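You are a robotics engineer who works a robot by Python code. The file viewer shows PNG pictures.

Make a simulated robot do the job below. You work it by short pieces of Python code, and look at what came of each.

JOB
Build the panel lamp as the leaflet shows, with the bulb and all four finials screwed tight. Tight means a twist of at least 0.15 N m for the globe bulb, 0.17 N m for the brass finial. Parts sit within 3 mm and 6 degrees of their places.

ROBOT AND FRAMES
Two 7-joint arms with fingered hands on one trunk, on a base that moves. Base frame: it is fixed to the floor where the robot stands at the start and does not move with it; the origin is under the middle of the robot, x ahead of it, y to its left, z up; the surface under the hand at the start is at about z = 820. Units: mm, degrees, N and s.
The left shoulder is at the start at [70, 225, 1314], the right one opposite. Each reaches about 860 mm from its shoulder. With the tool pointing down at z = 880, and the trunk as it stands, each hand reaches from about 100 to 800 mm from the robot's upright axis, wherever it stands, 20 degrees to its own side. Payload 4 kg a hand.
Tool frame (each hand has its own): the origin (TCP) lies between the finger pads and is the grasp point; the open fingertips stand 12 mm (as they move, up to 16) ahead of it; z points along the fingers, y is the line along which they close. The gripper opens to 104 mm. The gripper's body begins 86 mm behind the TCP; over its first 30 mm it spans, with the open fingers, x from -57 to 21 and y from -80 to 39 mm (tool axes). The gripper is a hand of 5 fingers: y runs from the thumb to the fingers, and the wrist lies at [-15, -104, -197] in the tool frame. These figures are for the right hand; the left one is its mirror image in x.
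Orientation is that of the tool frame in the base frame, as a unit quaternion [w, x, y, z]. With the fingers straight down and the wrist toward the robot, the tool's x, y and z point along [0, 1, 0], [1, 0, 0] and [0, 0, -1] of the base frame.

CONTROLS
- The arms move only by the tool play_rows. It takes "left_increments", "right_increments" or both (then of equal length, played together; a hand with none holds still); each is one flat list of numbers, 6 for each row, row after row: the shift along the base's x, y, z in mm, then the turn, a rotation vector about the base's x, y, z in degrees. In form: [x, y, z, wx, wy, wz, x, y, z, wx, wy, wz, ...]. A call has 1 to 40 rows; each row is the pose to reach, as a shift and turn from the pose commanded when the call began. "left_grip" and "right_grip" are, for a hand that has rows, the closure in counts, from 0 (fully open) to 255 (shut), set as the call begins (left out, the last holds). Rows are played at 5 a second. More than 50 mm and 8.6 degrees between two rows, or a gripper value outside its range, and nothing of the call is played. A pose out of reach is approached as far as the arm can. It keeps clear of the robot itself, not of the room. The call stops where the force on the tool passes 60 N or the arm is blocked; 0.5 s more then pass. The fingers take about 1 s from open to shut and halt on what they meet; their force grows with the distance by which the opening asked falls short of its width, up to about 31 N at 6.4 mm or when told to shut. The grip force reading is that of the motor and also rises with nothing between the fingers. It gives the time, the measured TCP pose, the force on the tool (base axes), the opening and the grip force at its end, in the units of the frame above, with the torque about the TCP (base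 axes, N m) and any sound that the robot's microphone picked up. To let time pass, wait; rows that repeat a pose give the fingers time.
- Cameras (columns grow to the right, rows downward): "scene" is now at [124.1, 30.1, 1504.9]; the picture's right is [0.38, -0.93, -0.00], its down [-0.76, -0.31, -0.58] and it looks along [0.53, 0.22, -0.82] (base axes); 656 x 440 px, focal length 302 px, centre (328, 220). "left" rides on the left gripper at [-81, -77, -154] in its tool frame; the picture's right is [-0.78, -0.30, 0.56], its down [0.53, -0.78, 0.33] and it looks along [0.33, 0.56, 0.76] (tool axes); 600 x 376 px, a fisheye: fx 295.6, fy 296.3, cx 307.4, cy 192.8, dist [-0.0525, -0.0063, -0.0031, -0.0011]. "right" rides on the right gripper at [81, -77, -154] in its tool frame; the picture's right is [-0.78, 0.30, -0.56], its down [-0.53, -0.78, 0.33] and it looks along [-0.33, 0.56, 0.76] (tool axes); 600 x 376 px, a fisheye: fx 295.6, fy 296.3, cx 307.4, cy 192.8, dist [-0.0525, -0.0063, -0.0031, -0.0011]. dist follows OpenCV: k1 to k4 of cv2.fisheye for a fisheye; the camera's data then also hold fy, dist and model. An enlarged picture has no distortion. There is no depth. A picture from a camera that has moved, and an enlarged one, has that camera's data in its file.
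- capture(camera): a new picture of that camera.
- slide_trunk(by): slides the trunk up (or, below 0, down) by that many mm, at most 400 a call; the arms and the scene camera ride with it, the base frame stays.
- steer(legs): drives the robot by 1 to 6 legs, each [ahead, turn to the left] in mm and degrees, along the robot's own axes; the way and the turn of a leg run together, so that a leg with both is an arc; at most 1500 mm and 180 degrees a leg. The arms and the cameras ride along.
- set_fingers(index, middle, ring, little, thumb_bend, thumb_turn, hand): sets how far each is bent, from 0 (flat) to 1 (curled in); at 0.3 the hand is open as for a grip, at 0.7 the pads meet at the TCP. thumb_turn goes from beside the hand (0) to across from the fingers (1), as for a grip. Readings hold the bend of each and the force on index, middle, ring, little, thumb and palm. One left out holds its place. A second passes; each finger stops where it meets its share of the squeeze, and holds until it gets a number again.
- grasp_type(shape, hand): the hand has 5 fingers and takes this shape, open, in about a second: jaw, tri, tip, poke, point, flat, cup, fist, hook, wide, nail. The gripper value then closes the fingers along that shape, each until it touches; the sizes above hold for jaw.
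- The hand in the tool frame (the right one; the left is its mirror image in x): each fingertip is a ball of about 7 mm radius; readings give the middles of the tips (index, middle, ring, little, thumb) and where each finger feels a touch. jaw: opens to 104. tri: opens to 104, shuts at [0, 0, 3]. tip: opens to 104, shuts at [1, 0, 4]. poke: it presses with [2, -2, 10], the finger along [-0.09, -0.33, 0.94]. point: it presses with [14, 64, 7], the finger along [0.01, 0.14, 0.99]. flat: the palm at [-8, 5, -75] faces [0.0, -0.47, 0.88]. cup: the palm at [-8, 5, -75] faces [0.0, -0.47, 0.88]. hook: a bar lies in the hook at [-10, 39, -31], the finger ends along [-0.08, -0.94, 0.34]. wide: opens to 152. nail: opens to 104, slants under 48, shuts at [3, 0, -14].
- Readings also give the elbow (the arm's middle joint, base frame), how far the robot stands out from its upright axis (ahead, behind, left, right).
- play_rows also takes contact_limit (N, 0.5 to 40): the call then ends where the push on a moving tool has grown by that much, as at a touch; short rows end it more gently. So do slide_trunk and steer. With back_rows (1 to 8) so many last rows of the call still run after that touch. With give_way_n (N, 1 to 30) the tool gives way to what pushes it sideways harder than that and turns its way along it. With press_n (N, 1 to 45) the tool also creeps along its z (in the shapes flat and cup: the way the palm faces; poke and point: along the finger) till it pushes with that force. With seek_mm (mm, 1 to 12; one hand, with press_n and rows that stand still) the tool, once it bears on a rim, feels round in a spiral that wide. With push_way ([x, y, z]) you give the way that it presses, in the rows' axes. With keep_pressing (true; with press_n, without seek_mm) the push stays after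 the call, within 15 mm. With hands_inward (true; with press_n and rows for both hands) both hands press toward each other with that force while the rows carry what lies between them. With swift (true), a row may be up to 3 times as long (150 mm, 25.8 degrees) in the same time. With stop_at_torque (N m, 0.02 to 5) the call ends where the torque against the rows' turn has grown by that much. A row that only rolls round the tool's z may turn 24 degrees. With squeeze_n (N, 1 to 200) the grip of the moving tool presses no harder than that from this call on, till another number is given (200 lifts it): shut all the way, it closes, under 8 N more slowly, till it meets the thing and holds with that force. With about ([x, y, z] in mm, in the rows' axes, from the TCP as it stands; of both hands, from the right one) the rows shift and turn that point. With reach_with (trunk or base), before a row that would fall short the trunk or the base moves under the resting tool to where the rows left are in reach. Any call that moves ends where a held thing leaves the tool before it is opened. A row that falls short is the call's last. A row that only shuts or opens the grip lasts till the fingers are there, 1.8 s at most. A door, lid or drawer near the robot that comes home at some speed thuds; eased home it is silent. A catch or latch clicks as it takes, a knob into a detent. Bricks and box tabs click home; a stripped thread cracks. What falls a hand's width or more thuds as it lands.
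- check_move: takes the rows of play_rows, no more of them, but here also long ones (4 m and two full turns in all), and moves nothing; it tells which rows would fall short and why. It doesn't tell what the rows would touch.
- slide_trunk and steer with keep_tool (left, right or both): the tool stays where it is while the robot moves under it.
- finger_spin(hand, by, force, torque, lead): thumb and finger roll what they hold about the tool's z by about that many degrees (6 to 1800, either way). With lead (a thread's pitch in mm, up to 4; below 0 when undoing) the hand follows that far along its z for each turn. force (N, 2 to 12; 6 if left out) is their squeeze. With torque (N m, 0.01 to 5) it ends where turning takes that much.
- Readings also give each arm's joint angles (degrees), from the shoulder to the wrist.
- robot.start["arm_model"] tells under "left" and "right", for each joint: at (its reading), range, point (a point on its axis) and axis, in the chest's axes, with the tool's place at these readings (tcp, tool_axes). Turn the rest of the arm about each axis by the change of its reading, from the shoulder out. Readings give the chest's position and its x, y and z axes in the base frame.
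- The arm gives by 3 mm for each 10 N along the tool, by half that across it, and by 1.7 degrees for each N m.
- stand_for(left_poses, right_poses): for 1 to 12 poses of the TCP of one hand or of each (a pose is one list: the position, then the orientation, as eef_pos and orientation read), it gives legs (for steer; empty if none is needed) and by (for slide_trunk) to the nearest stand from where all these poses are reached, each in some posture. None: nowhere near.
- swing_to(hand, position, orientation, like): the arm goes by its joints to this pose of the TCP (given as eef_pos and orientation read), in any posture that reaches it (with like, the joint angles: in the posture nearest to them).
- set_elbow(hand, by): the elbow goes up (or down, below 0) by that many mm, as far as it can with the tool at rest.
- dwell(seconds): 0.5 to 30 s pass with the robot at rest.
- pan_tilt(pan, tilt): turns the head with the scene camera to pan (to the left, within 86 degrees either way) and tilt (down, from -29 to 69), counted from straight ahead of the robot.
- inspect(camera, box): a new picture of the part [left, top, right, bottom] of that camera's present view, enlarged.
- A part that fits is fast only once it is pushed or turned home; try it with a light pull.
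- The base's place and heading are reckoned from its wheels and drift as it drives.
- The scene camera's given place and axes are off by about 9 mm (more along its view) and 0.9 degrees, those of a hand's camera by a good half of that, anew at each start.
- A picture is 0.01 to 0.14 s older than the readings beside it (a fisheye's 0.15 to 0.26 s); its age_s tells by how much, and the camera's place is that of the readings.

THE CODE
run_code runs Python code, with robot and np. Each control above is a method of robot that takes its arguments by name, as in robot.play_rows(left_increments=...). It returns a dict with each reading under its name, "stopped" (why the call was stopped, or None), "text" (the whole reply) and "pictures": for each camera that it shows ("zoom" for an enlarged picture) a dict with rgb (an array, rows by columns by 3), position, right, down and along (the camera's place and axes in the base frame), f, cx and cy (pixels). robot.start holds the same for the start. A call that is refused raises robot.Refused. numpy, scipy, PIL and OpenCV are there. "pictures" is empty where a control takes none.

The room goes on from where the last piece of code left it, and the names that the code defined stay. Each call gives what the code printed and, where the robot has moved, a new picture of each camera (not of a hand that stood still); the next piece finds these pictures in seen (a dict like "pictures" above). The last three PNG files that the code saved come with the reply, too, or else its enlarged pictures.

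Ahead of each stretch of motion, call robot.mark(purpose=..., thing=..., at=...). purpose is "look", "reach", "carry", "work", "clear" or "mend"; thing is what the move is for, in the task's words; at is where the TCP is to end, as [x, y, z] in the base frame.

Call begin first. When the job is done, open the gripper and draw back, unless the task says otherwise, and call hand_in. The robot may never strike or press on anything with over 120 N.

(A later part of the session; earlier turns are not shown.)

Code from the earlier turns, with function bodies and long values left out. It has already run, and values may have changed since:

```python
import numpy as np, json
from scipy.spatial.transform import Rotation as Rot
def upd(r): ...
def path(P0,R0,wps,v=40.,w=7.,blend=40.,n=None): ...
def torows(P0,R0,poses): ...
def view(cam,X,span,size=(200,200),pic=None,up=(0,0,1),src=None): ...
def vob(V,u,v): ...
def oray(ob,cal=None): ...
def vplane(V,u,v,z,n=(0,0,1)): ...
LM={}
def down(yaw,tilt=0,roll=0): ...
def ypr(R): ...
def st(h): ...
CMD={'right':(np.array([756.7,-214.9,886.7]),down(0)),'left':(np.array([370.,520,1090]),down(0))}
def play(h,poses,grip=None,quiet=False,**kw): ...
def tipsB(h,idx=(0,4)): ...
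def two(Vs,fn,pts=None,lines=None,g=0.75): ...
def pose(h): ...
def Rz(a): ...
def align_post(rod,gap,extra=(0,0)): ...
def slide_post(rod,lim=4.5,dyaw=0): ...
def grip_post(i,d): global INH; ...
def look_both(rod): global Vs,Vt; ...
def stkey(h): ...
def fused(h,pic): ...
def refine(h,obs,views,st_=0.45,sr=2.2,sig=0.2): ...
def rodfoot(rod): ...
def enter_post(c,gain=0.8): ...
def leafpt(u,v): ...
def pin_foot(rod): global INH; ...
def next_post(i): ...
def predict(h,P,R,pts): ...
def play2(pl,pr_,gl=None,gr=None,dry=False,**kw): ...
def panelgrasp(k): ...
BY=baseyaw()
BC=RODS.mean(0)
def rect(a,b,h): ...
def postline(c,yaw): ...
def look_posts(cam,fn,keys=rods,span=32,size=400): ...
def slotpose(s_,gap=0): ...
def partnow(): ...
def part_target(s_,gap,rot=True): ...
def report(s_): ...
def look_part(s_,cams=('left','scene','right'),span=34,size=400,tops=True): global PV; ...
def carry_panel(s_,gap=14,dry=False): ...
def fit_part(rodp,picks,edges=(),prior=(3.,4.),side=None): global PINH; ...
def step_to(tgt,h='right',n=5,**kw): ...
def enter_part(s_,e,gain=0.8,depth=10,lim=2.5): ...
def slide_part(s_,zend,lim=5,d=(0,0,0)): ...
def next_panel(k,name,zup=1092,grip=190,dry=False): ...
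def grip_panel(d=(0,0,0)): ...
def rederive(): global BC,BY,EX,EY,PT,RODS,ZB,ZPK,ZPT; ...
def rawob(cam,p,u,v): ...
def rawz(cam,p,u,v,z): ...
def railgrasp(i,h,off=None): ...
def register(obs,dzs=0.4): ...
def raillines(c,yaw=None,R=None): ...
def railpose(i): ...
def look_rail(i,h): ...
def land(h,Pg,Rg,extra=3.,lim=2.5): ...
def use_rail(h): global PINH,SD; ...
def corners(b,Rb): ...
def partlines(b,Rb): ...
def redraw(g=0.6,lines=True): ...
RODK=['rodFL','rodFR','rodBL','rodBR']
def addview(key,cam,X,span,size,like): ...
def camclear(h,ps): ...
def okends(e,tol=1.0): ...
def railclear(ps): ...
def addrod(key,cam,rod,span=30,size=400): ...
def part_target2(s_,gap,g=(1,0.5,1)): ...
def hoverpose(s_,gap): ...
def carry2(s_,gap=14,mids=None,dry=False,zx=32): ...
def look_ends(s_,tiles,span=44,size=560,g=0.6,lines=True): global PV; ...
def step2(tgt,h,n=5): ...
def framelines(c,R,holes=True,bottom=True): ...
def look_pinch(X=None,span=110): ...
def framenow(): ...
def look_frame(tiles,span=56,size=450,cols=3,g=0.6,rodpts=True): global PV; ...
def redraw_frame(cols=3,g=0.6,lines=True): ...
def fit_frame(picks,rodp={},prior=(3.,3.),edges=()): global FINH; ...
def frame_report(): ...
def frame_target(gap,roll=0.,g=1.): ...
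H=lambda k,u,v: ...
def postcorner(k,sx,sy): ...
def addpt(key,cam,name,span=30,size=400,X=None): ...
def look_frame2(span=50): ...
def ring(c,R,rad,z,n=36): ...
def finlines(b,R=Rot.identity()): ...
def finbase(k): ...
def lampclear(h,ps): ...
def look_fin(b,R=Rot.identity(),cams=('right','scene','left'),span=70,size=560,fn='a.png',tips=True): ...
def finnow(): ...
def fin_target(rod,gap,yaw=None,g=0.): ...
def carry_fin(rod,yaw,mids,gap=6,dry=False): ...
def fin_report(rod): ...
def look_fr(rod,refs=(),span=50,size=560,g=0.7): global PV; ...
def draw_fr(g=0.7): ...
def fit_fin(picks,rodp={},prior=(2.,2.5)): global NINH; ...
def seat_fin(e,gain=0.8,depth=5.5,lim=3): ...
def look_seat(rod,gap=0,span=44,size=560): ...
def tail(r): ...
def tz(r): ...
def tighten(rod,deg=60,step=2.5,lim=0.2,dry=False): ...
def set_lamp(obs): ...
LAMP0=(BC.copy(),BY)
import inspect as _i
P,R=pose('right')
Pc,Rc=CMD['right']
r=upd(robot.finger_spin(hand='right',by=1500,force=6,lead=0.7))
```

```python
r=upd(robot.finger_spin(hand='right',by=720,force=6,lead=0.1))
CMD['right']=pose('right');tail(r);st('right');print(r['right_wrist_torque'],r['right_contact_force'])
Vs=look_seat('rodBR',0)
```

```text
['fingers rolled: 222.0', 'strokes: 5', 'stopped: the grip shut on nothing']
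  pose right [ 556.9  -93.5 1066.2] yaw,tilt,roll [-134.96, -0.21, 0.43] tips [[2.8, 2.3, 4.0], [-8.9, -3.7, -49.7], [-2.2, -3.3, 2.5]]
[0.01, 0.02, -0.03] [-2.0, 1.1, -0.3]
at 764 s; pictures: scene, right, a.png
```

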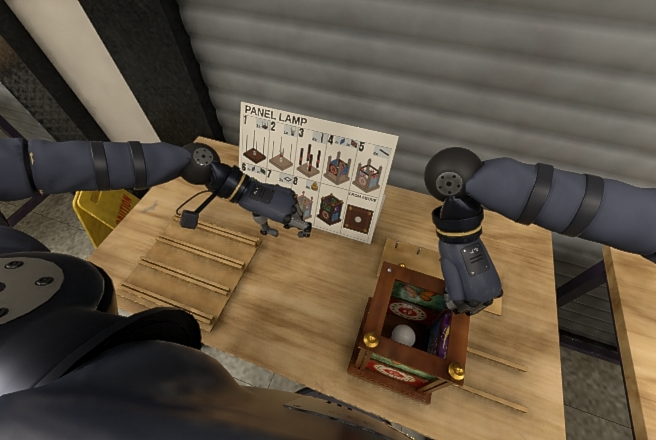

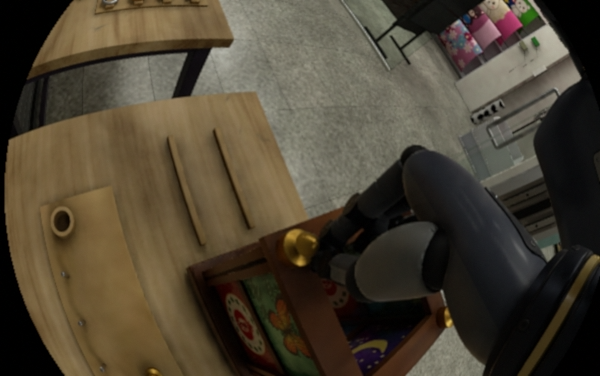

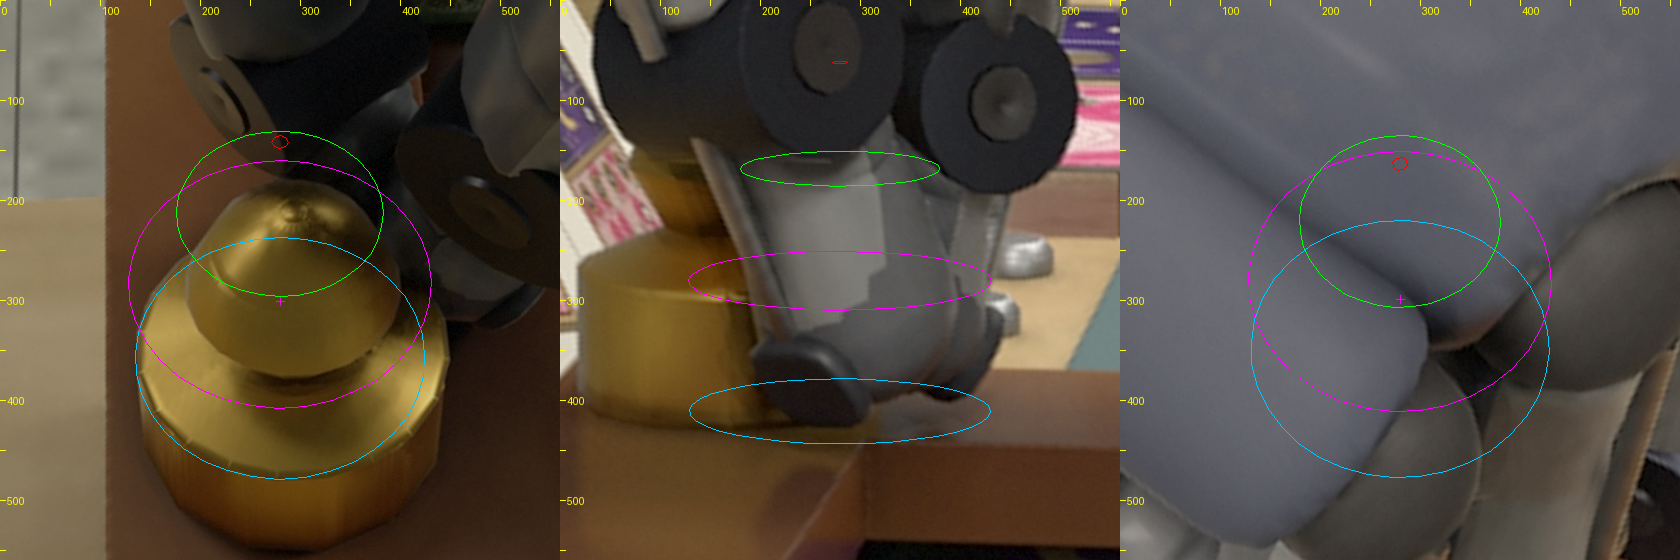

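```python
print('\n'.join(l for l in r['text'].split('\n') if not l.startswith('left_')))
def lookrods(cams_rods,span=50,size=420,fn='a.png'):
    global RV
    RV=[view(c,LM[k]+[0,0,4],span,(size,size)) for c,k in cams_rods]
    ls=[]
    for k in RODK: ls+=finlines(LM[k]+[0,0,-7.5])
    two(RV,fn,lines=ls,pts=[LM[k] for k in RODK],g=0.65);return RV
VA=lookrods([('scene','rodBL'),('scene','rodFL'),('scene','rodFR'),('left','rodBL')],span=56)
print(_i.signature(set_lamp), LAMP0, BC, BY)
```

```text
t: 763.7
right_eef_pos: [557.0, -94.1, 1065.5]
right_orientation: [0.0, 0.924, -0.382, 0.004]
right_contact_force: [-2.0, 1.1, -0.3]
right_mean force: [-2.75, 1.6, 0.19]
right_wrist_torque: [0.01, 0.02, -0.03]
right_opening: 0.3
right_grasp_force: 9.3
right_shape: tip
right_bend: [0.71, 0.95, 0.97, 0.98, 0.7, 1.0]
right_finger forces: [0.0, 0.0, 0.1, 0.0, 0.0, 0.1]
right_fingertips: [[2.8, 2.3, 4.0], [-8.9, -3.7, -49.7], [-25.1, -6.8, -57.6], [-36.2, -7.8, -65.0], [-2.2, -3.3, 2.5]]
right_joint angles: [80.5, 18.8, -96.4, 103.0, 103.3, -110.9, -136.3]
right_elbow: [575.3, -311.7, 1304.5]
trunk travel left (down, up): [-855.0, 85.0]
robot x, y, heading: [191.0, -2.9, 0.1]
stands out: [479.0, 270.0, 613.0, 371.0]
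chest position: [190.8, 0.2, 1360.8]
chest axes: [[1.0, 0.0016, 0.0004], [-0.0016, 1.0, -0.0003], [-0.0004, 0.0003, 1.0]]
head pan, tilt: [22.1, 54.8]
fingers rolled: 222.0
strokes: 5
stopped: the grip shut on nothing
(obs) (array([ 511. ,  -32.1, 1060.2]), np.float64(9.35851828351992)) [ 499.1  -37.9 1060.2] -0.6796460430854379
at 764 s; pictures: a.png
```

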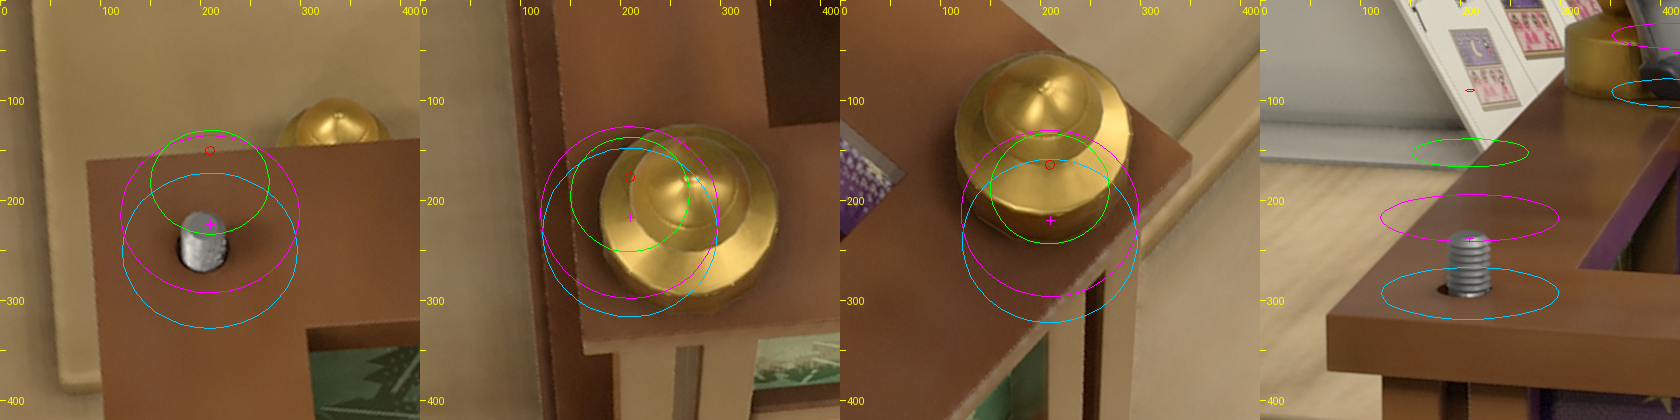

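```python
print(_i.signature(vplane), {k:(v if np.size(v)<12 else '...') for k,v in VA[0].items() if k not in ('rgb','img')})
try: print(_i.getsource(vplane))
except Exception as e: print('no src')
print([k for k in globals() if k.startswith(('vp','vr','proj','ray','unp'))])
print(RODK,[LM[k] for k in RODK])
Vb=[view('right',np.array([571.5,-103.5,1064]),44,(560,560)),view('left',np.array([571.5,-103.5,1064]),60,(560,560))]
two(Vb,'a.png',lines=finlines(np.array([571.5,-103.5,1052.7])),pts=tipsB('right',(0,4)),g=0.6)
```

```text
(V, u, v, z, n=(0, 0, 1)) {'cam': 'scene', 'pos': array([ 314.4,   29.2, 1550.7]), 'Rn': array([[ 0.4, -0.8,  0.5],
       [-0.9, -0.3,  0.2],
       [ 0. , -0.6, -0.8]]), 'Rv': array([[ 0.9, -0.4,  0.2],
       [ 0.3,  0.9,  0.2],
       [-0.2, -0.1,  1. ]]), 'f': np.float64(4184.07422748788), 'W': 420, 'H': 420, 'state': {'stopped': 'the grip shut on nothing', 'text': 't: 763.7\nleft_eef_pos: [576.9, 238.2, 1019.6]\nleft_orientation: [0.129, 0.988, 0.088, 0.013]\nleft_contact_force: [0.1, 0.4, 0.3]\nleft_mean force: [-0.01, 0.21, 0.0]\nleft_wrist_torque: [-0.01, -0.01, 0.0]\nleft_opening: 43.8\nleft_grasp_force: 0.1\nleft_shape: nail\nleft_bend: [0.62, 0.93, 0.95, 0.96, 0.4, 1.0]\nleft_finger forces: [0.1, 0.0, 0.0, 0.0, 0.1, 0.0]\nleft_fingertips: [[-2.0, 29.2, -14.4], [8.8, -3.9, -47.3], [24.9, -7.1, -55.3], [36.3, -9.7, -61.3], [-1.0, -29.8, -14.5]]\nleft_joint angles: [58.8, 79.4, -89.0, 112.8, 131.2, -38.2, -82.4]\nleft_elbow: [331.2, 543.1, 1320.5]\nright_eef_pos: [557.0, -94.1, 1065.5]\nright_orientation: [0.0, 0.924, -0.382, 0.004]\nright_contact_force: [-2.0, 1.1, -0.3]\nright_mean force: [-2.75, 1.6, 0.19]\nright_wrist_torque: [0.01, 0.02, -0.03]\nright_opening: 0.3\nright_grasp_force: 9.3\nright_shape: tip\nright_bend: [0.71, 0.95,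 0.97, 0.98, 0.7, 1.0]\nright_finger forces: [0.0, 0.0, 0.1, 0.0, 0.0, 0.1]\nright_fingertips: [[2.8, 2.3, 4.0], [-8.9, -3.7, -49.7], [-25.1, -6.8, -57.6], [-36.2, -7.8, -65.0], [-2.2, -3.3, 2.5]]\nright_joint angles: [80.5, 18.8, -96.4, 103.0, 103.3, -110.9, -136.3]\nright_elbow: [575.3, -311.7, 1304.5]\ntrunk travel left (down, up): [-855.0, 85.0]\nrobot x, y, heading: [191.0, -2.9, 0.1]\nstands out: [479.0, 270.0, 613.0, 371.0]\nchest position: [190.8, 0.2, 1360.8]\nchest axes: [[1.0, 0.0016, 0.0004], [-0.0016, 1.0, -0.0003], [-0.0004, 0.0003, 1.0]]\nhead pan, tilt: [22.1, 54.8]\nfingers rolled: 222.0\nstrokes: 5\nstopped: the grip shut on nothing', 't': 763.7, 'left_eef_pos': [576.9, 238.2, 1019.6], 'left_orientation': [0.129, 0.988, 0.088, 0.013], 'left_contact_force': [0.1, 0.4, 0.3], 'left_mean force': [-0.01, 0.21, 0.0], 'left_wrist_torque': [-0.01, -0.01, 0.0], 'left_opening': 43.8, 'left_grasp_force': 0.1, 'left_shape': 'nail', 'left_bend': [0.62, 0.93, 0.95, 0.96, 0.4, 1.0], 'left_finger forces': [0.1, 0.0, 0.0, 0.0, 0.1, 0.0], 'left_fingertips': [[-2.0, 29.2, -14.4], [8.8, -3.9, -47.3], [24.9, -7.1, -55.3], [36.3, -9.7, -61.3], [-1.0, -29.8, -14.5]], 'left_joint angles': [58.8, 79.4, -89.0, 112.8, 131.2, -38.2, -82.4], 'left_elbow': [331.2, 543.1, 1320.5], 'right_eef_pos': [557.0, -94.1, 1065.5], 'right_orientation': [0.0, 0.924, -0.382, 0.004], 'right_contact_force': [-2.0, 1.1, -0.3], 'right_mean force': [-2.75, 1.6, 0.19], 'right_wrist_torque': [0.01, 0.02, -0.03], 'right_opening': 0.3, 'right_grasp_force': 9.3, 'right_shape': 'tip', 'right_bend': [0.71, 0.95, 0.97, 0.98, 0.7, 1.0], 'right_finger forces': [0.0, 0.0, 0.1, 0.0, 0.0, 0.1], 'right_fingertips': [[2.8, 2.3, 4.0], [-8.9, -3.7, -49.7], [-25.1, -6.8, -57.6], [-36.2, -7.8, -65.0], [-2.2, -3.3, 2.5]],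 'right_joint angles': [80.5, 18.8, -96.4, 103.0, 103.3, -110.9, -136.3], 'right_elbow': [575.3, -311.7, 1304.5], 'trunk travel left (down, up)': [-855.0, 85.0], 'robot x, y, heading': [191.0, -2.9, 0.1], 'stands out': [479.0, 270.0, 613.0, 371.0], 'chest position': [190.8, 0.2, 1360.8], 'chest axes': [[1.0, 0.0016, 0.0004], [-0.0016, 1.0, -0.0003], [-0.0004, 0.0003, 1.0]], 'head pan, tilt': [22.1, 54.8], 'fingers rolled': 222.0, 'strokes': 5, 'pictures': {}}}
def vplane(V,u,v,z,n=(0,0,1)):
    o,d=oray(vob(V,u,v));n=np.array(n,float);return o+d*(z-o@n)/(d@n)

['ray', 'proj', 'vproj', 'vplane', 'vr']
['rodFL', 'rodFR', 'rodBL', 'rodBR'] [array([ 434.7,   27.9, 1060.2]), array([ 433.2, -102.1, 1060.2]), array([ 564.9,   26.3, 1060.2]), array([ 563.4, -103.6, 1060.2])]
at 764 s; pictures: a.png
```

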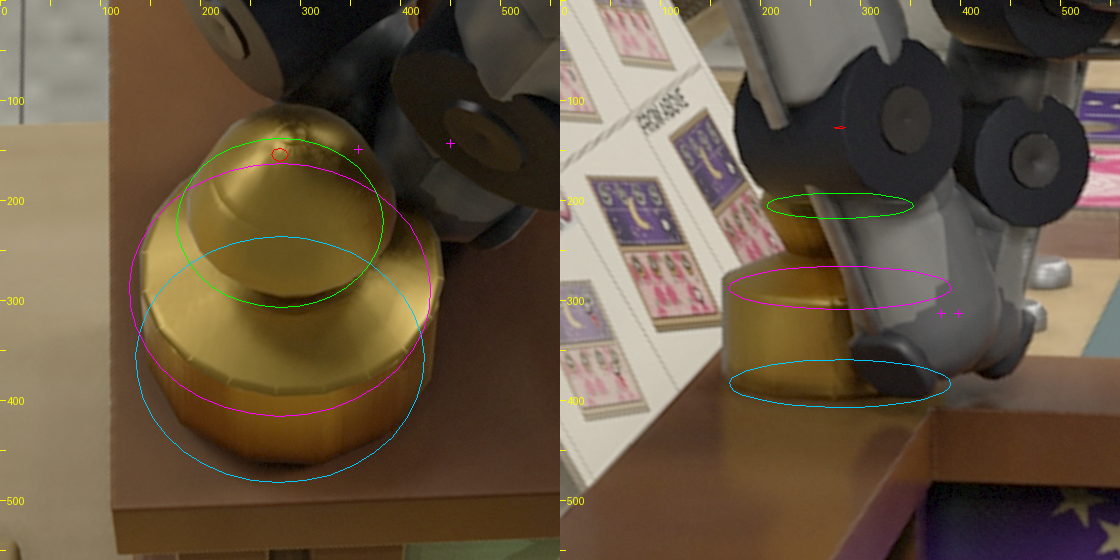

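```python
from scipy.optimize import least_squares
LOC={'rodFL':(-65,65),'rodFR':(-65,-65),'rodBL':(65,65),'rodBR':(65,-65)}
def fit_lamp(obs,apply=True):
    global BC,BY
    def pt(p,k,dz): 
        return np.r_[p[:2],1060.2+dz]+Rz(p[2]).apply([*LOC[k],0])
    def res(p):
        o=[]
        for V,u,v,k,dz in obs:
            X=pt(p,k,dz);c,d=oray(vob(V,u,v));d=d/np.linalg.norm(d);w=X-c;o+=list(w-d*(w@d))
        return np.array(o)
    s=least_squares(res,np.r_[BC[:2],BY]);print('lamp',s.x.round(2),'res',np.linalg.norm(res(s.x).reshape(-1,3),axis=1).round(2))
    if apply:
        BC=np.r_[s.x[:2],1060.2];BY=s.x[2]
        for k in RODK: LM[k]=pt(s.x,k,0)
        print([LM[k][:2].round(1).tolist() for k in RODK])
    return s.x
fit_lamp([(VA[0],204,226,'rodBL',0),(VA[1],268,179,'rodFL',20.3),(VA[2],206,88,'rodFR',20.3),(VA[3],209,235,'rodBL',0)])
print(vplane(Vb[0],293,266,1052.7+10.5+2.0),vplane(Vb[0],293,266,1052.7+10.5))
P,R=pose('right');print(R.inv().apply(LM['rodBR']-P))
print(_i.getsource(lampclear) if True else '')
```

```text
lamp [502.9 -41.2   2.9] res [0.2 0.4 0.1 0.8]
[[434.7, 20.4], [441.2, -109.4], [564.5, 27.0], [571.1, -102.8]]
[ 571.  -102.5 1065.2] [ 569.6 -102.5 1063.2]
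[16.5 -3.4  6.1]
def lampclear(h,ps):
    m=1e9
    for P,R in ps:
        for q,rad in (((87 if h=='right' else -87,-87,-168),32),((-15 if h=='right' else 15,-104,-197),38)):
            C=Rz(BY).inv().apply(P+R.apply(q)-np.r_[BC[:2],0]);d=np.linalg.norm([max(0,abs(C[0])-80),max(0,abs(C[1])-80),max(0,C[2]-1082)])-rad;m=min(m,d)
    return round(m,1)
at 764 s; pictures: none, as the robot has not moved
```

```python
P,R=CMD['right']
Pt=finbase('fin0')+[0,0,12.6+10];Rt=down(114)
away=R.apply([-3.5,0,0])
ps=[(P+away+[0,0,4],R),(P+away+[0,0,20],R)]
wp=[(P+away+[5,2,46],down(215)),(np.array([650,-55,1112.]),down(170)),(np.r_[Pt[:2]+[3,-4],1030],down(124)),(np.r_[Pt[:2],950],Rt),(Pt,Rt)]
ps+=path(*ps[-1],wp,v=36,w=7.5,blend=25)
c=robot.check_move(right_increments=torows(P,R,ps))['text']
print(len(ps),lampclear('right',ps),c.split('right fingertips')[0]);print(' | '.join(str(p.round(0).tolist())+' %d'%(ypr(r_)[0]%360) for p,r_ in ps))
if 'every row is in reach' in c and lampclear('right',ps)>15:
    robot.mark(purpose='reach',thing='brass finial',at=(finbase('fin0')+[0,0,13]).tolist())
    r=play('right',ps,grip=160)
    Vs=look_fin(finbase('fin0')+[0,0,2.5],cams=('right','scene','left'))
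```

```text
22 34.4 every row is in reach

[554.0, -91.0, 1070.0] 225 | [554.0, -91.0, 1086.0] 225 | [556.0, -91.0, 1093.0] 222 | [561.0, -89.0, 1107.0] 215 | [573.0, -84.0, 1112.0] 208 | [588.0, -78.0, 1112.0] 200 | [603.0, -73.0, 1112.0] 193 | [618.0, -67.0, 1112.0] 185 | [633.0, -61.0, 1112.0] 178 | [647.0, -55.0, 1110.0] 170 | [657.0, -48.0, 1100.0] 163 | [666.0, -40.0, 1087.0] 155 | [674.0, -32.0, 1073.0] 148 | [682.0, -24.0, 1060.0] 140 | [690.0, -16.0, 1047.0] 133 | [697.0, -8.0, 1031.0] 126 | [699.0, -5.0, 1003.0] 120 | [698.0, -3.0, 967.0] 116 | [697.0, -2.0, 931.0] 114 | [697.0, -2.0, 895.0] 114 | [697.0, -2.0, 862.0] 114 | [697.0, -2.0, 850.0] 114
t 768.6 stopped: None
  eef_pos [697.6, -2.1, 849.0] | contact_force [0.3, 0.0, 0.0] | wrist_torque [0.02, 0.0, 0.01] | opening 37.8 | grasp_force 0.0 | finger forces [0.0, 0.0, 0.0, 0.0, 0.1, 0.0] | joint angles [62.4, 10.2, -101.6, 48.9, 122.2, -54.7, -93.8]
   ["right joints allow a turn about the tool's z of: [40.0, -30.0]"]
  pose right [697.2  -1.2 849.4] yaw,tilt,roll [114.17, 0.01, 0.11] tips [[-0.7, 26.2, 4.3], [-8.8, -3.5, -47.1], [0.6, -26.5, 2.3]]
at 769 s; pictures: scene, right, a.png
```

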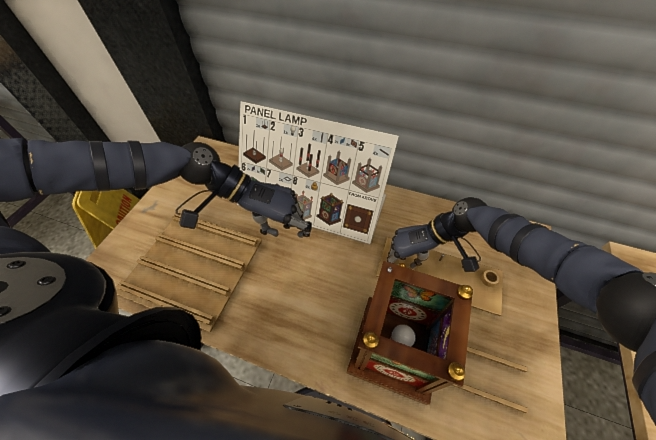

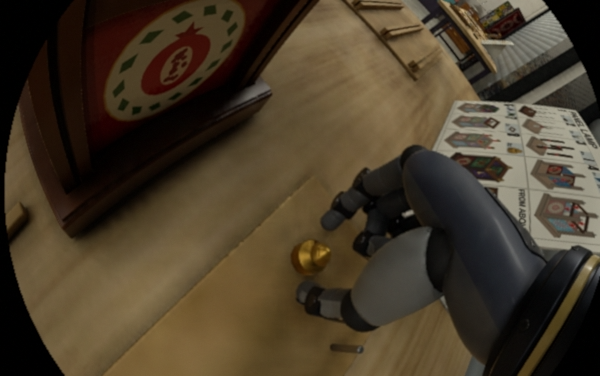

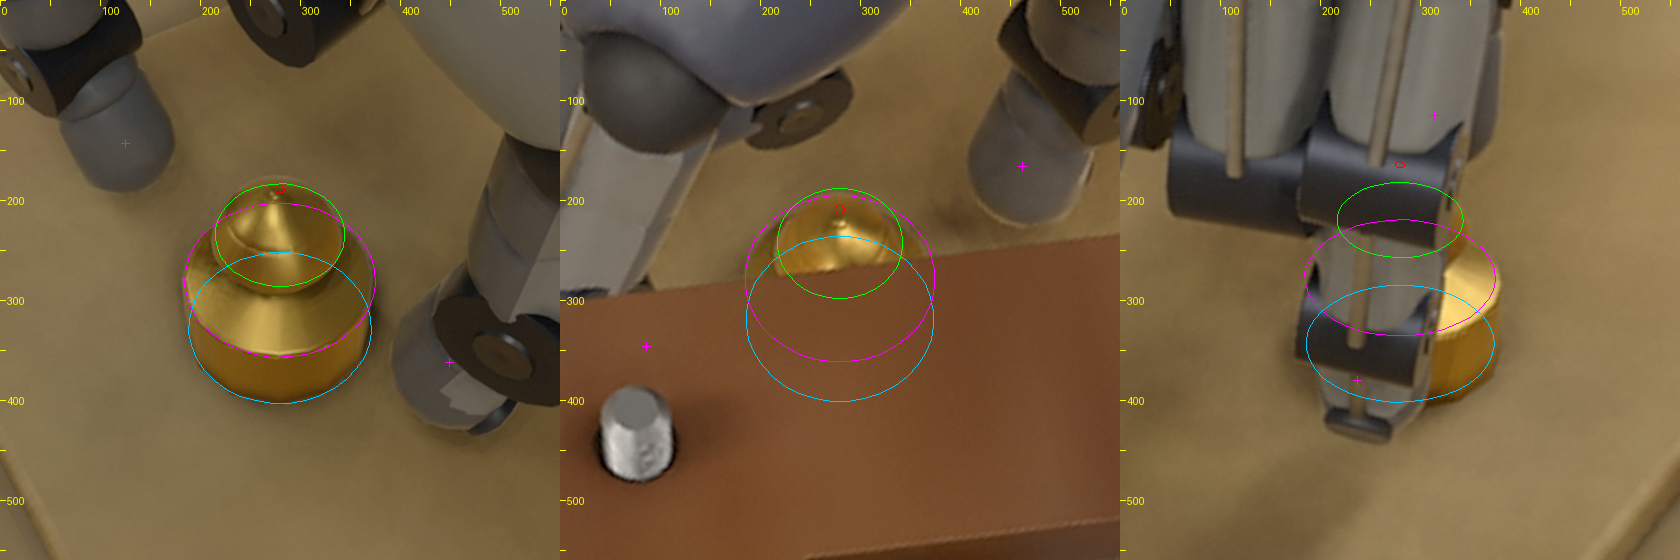

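```python
P,R=CMD['right'];Pt=P+[-0.4,0.2,-8.5]
ps=[(P+(Pt-P)*np.array([min(1,a*1.6),min(1,a*1.6),a]),R) for a in (0.38,0.72,0.92,1.0)]
r=play('right',ps,contact_limit=2.5)
if not r['stopped']:
    P,R=CMD['right']
    r=play('right',[(P,R)]*5,grip=255,squeeze_n=8)
    t=r.get('right_touch');print(t)
    if t and t[0] and t[4] and abs(t[0][0]-t[4][0])<3 and 17<r['right_opening']<22:
        NINH=(np.array([(t[0][0]+t[4][0])/2,(t[0][1]+t[4][1])/2,pose('right')[0][2]-829.9]),Rot.from_matrix(np.diag([1.,-1,-1])));print(NINH[0])
        r=carry_fin('rodBL',110,[(690,0,1010,114),(650,9,1092,112),(592,21,1104,110)],gap=6)
        if r is not None: look_fr('rodBL',refs=())
    else: Vs=look_fin(finbase('fin0')+[0,0,2.5])
```

```text
t 769.6 stopped: None
  eef_pos [697.7, -1.8, 841.1] | contact_force [0.7, -0.2, -0.1] | wrist_torque [-0.03, 0.01, 0.03] | opening 37.8 | grasp_force 0.0 | finger forces [0.1, 0.0, 0.1, 0.0, 0.0, 0.0] | joint angles [61.4, 9.2, -101.1, 46.5, 122.3, -55.1, -95.2]
   ["right joints allow a turn about the tool's z of: [40.0, -20.0]"]
  pose right [697.8  -1.2 841.1] yaw,tilt,roll [114.13, 0.09, 0.04] tips [[-0.7, 26.2, 4.3], [-8.8, -3.5, -47.1], [0.6, -26.5, 2.3]]
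t 772.0 stopped: None
  eef_pos [697.5, -1.7, 841.1] | contact_force [-0.2, 0.1, 0.7] | wrist_torque [0.02, 0.01, 0.0] | opening 19.8 | grasp_force 8.3 | finger forces [6.9, 0.0, 0.1, 0.1, 6.7, 0.1] | joint angles [61.4, 9.2, -101.1, 46.5, 122.2, -55.1, -95.2]
   ["right joints allow a turn about the tool's z of: [40.0, -20.0]"]
  pose right [697.6  -1.1 841.1] yaw,tilt,roll [114.14, 0.08, 0.04] tips [[0.2, 14.2, 4.2], [-7.7, -3.2, -58.0], [0.4, -18.3, 2.0]]
[[-0.4, 11.1, 4.0], None, None, None, [1.8, -12.5, 2.2]]
[ 0.7 -0.7 11.2]
13 every row is in reach 33.0
t 775.4 stopped: None
  eef_pos [566.1, 27.3, 1077.8] | contact_force [0.4, 0.4, 0.2] | wrist_torque [0.02, 0.01, 0.0] | opening 18.2 | grasp_force 7.4 | finger forces [6.5, 0.0, 0.0, 0.1, 6.3, 0.0] | joint angles [92.1, 26.8, -108.2, 110.3, 109.2, -41.8, -39.3]
   ["right joints allow a turn about the tool's z of: [10.0, -160.0]"]
  pose right [ 565.9   26.9 1077.8] yaw,tilt,roll [110.04, -0.22, 0.24] tips [[0.2, 14.2, 4.2], [-8.0, -3.4, -59.3], [1.2, -18.8, 2.8]]
  base - rod tip [ 1.  -1.   6.4] lean deg [0.2 0.3]
at 775 s; pictures: scene, right, a.png
```

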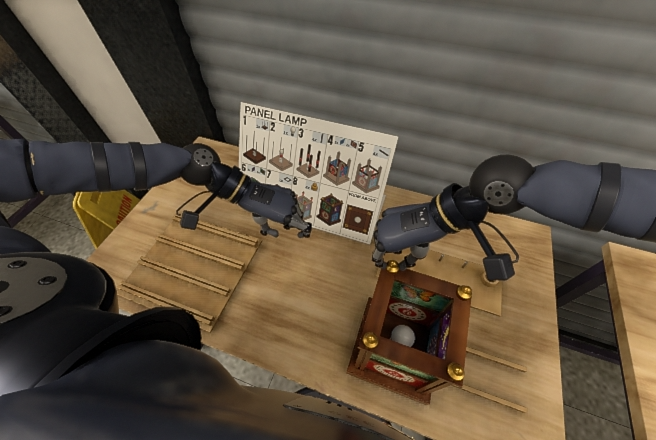

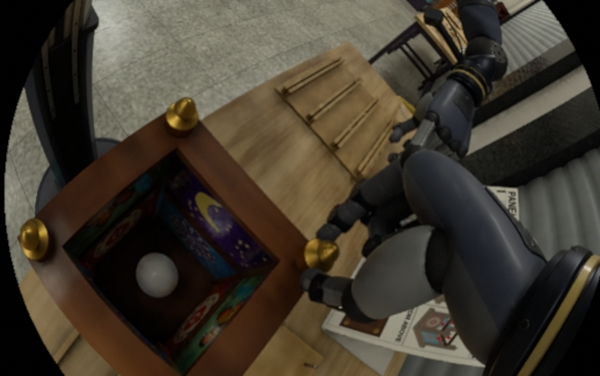

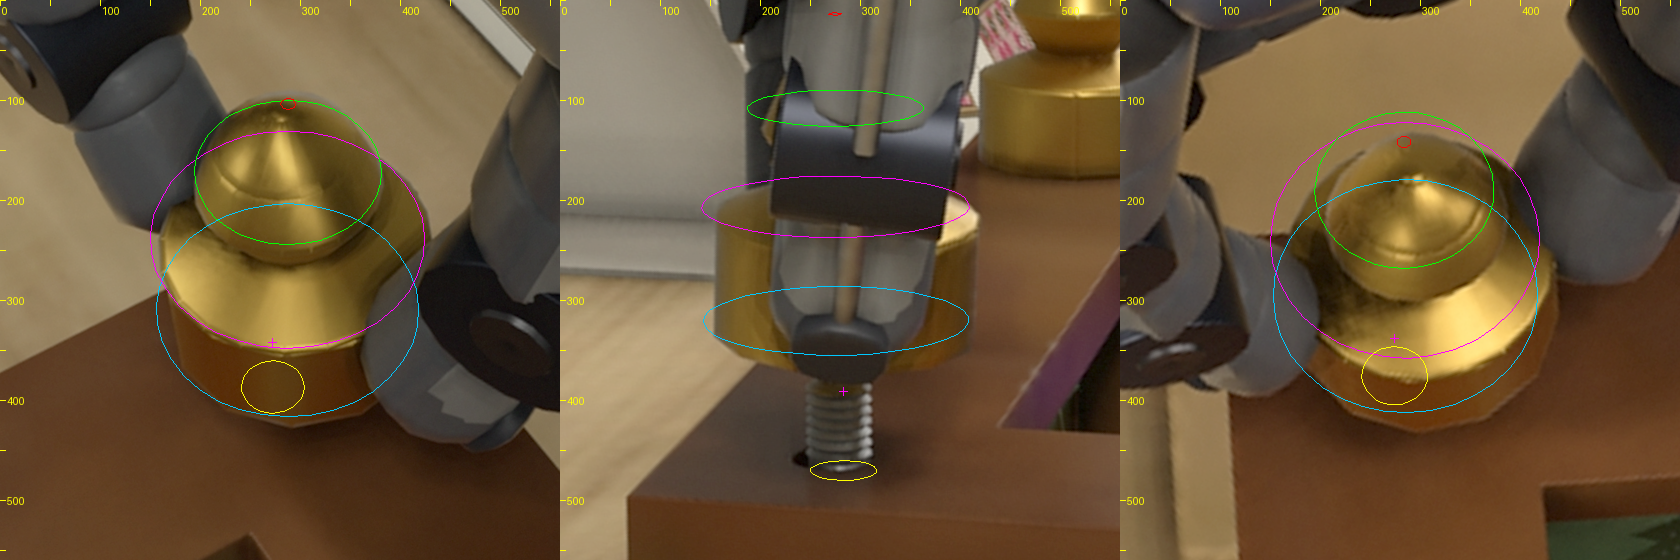

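```python
picks=[('r',277,107,'X'),('r',287,180,'A'),('r',295,247,'T'),('r',297,322,'B'),('l',287,222,'T'),('l',284,343,'B'),('s',295,180,'X'),('s',296,219,'A'),('s',305,261,'T'),('s',305,315,'B')]
try:
    o=fit_fin(picks,{'l':(279,386)})
except Exception as e:
    print('ERR',repr(e))
print(NINH[0],np.degrees((NINH[1]*Rot.from_matrix(np.diag([1.,-1,-1])).inv()).as_rotvec()),LM['rodBL'])
draw_fr(0.7)
```

```text
refine left [-0.3  0.  -0.3  0.7 -0.2 -0.6] cost 0.3
moved [-4.5  8.1  0.8 10.6  1.1] res [3.52, 0.14, 2.06, 0.35, 0.11, 0.25, 3.58, 0.44, 1.74, 0.23]
  in hand [ 1.7  9.9 10.2]
  base - rod tip [-3.6  8.6  7.3] lean deg [  1.2 -10.3]
[ 1.7  9.9 10.2] [-10.3  -2.6  -0. ] [ 564.5   27.  1060.2]
at 775 s; pictures: a.png
```

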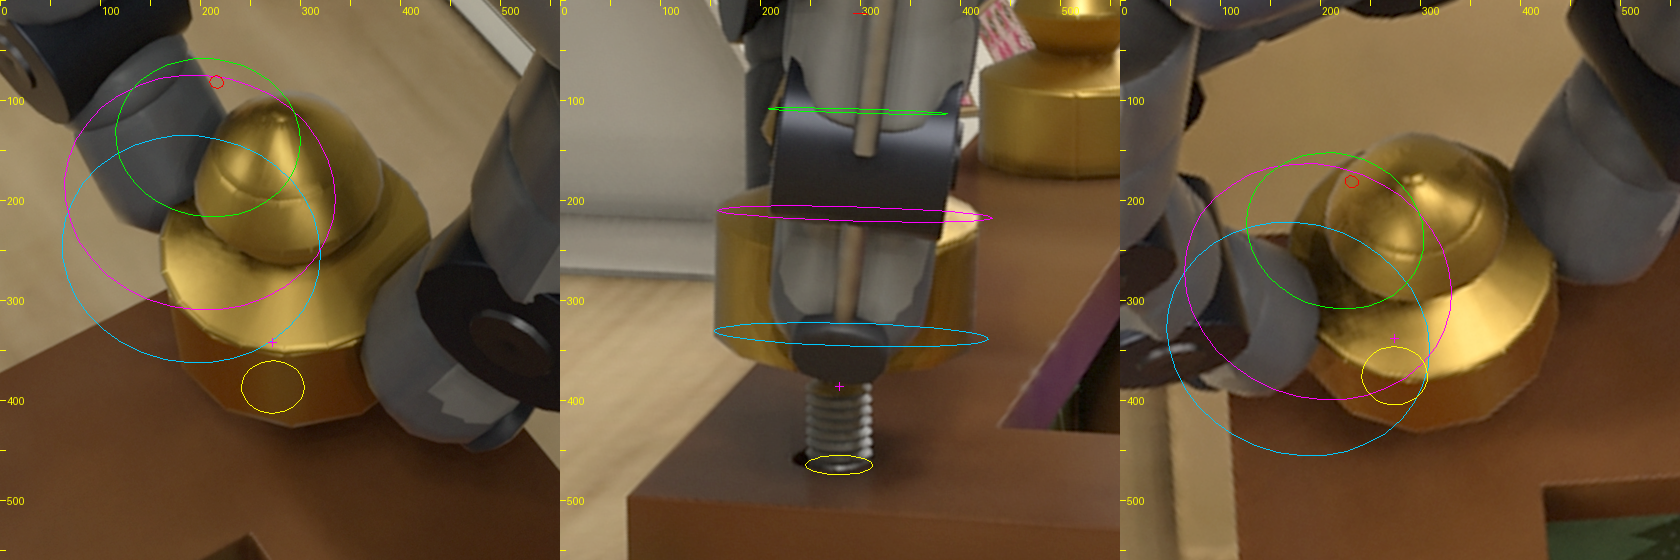

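```python
def fit_fin2(picks,rod):
    global NINH
    P,R=pose('right');b0=LM[rod]+[0,0,5]
    def Rt(p): return Rot.from_rotvec(np.radians([p[3],p[4],0]))
    def res(p):
        o=[]
        for k,u,v,h in picks:
            X=p[:3]+Rt(p).apply([0,0,h]);c,d=oray(vob(PV[k],u,v));d=d/np.linalg.norm(d);w=X-c;o+=list(w-d*(w@d))
        return np.array(o)
    s=least_squares(res,np.r_[b0,0,0]);p=s.x
    print('base-rod',(p[:3]-LM[rod]).round(2),'axis lean xy deg',np.degrees(Rt(p).apply([0,0,1])[:2]).round(1),'res',np.linalg.norm(res(p).reshape(-1,3),axis=1).round(2))
    NINH=(R.inv().apply(p[:3]-P),R.inv()*Rt(p));print('in hand',NINH[0].round(1))
    return p
p=fit_fin2([('r',277,107,27.8),('r',287,180,19.4),('r',295,247,10.5),('r',297,322,0),('l',287,222,10.5),('l',284,343,0),('s',295,180,27.8),('s',296,219,19.4),('s',305,261,10.5),('s',305,315,0)],'rodBL')
draw_fr(0.7)
```

```text
base-rod [ 0.6 -2.5  4.5] axis lean xy deg [-1.8  3. ] res [1.6 1.3 1.4 1.  0.6 1.2 1.4 0.9 0.9 0.7]
in hand [ 1.6 -1.9 13. ]
at 775 s; pictures: a.png
```

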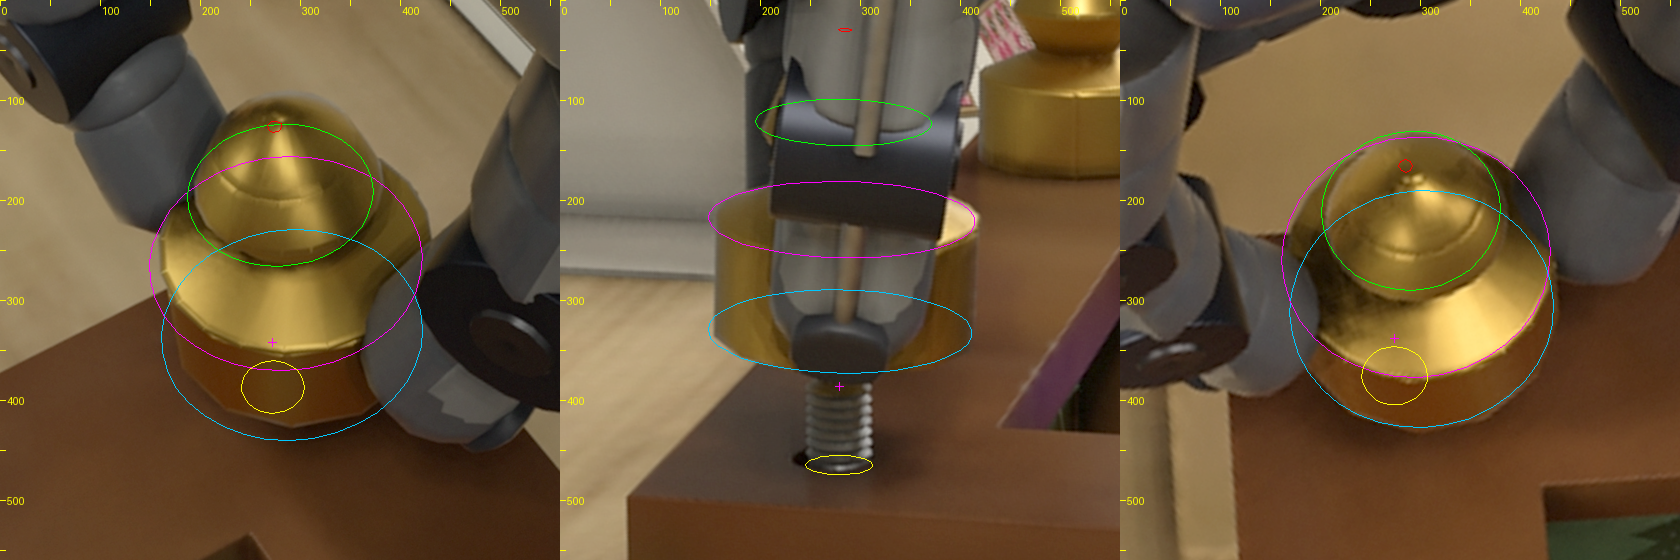

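```python
print(pose('right')[0],CMD['right'][0])
tg=fin_target('rodBL',1.6,g=0.7);print(tg[0],ypr(tg[1]))
r=step2(tg,'right')
look_fr('rodBL',refs=())
```

```text
[ 565.9   26.9 1077.8] [ 564.2   27.3 1077.8]
[ 563.9   29.3 1074.9] [109.85, 2.42, 0.49]
t 776.6 stopped: None
  eef_pos [566.8, 28.7, 1075.1] | contact_force [0.7, -0.6, -0.4] | wrist_torque [0.01, 0.04, 0.05] | opening 18.9 | grasp_force 8.4 | finger forces [6.7, 0.0, 0.1, 0.1, 6.6, 0.0] | joint angles [90.2, 27.7, -108.0, 109.5, 111.2, -40.4, -42.9]
   ["right joints allow a turn about the tool's z of: [10.0, -160.0]"]
  pose right [ 566.7   29.2 1074.2] yaw,tilt,roll [110.12, 2.32, 0.4] tips [[0.2, 14.2, 4.2], [-8.0, -3.4, -59.3], [0.5, -17.5, 3.1]]
  base - rod tip [1.1 0.3 0.9] lean deg [-0.8  0.7]
at 777 s; pictures: scene, right, a.png
```

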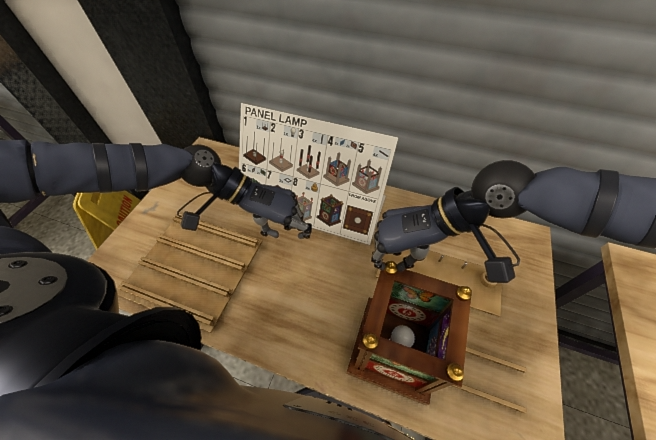

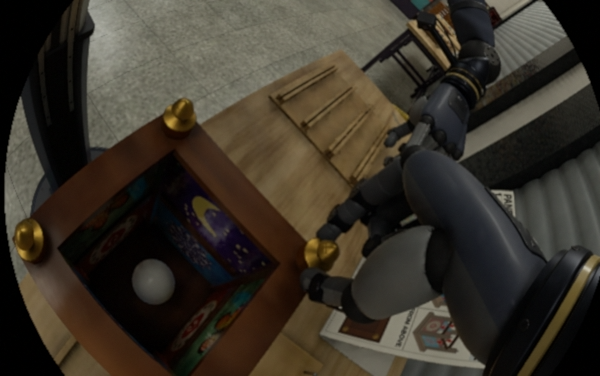

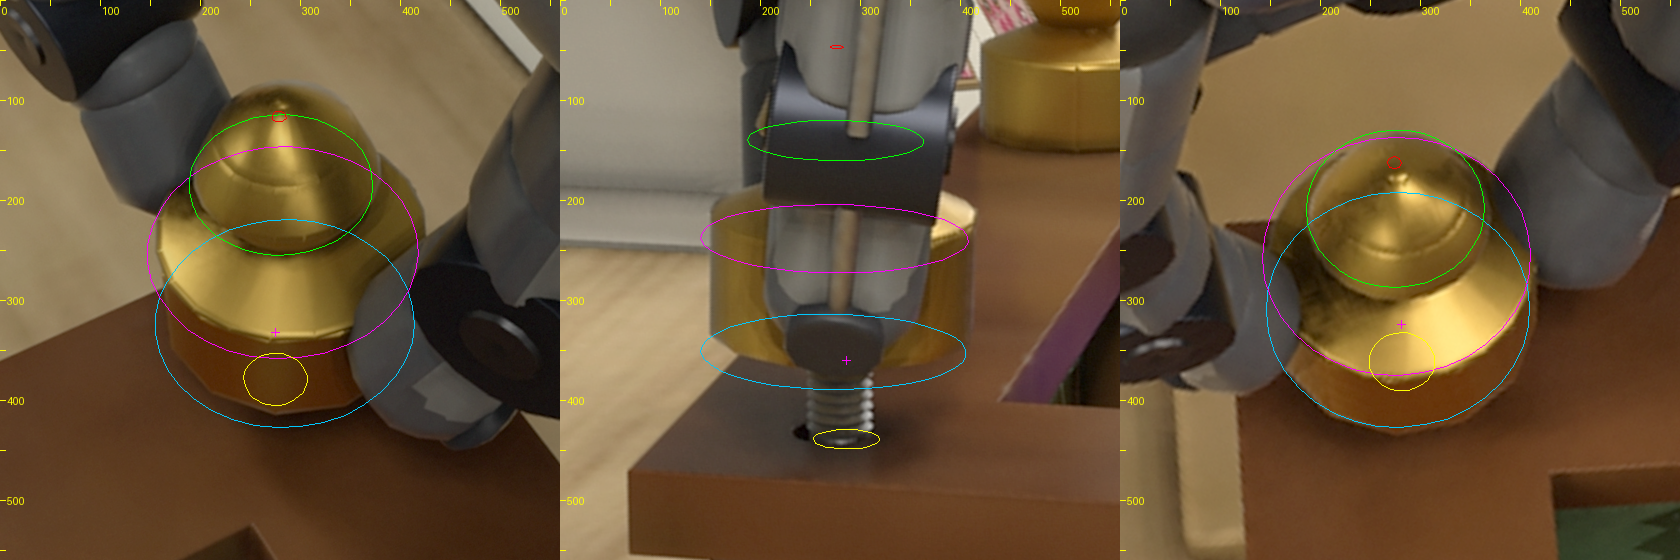

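```python
r=seat_fin(np.array([0.2,-0.2,2.0]))
look_fr('rodBL',refs=())
```

```text
t 778.7 stopped: stopped in row 7 (right hand): the force on the tool changed by as much as was asked; the commanded pose now lies on the row's line, as far along as the tool got
  eef_pos [566.4, 29.4, 1069.1] | contact_force [0.2, -0.1, 1.5] | wrist_torque [0.02, 0.03, 0.0] | opening 18.9 | grasp_force 8.5 | finger forces [6.7, 0.1, 0.0, 0.1, 6.9, 0.0] | joint angles [89.5, 27.5, -108.1, 109.2, 110.7, -40.1, -43.0]
   ["right joints allow a turn about the tool's z of: [10.0, -160.0]", "stopped in row 7 (right hand): the force on the tool changed by as much as was asked; the commanded pose now lies on the row's line, as far along as the tool got"]
  pose right [ 566.    29.3 1069.1] yaw,tilt,roll [110.14, 2.31, 0.4] tips [[-0.5, 13.5, 4.4], [-8.0, -3.4, -59.3], [0.8, -19.2, 3.0]]
  base - rod tip [ 0.5  0.4 -4.2] lean deg [-0.8  0.7]
at 779 s; pictures: scene, right, a.png
```

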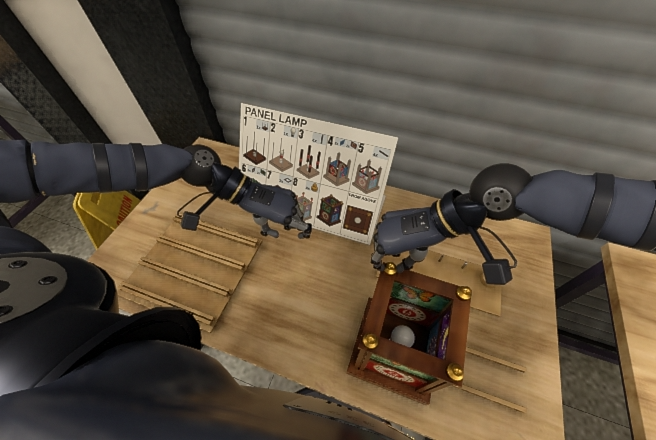

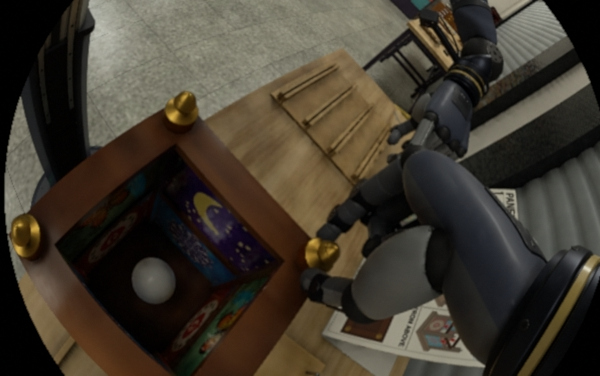

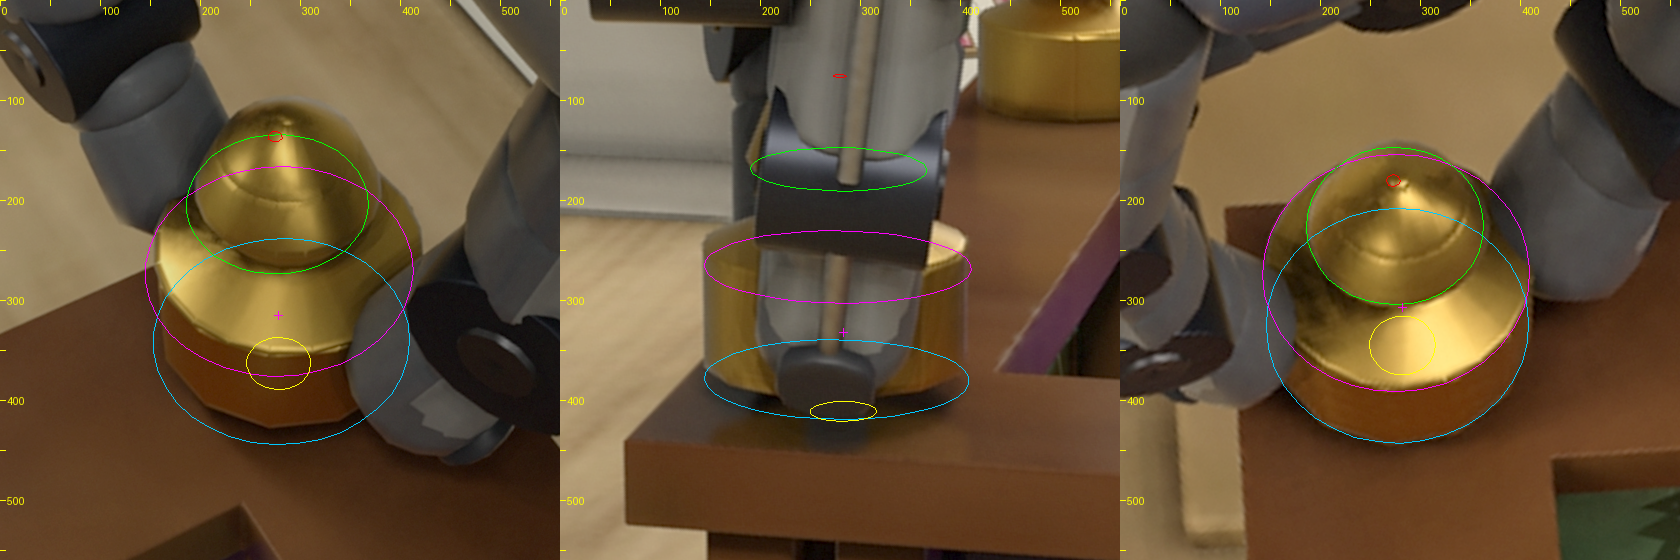

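```python
robot.mark(purpose='work',thing='brass finial',at=[566,29,1066])
r=upd(robot.finger_spin(hand='right',by=1120,force=6,lead=0.85))
CMD['right']=pose('right');tail(r);st('right');print(r['right_wrist_torque'],r['right_contact_force'])
Vs=look_seat('rodBL',0)
```

```text
['fingers rolled: 1122.0', 'strokes: 28']
  pose right [ 565.5   29.8 1066. ] yaw,tilt,roll [110.17, 2.34, 0.42] tips [[5.5, 18.2, 4.2], [-8.2, -3.4, -51.7], [-4.5, -20.9, 2.7]]
[-0.01, -0.03, 0.02] [-0.4, -0.1, -0.4]
at 834 s; pictures: scene, right, a.png
```

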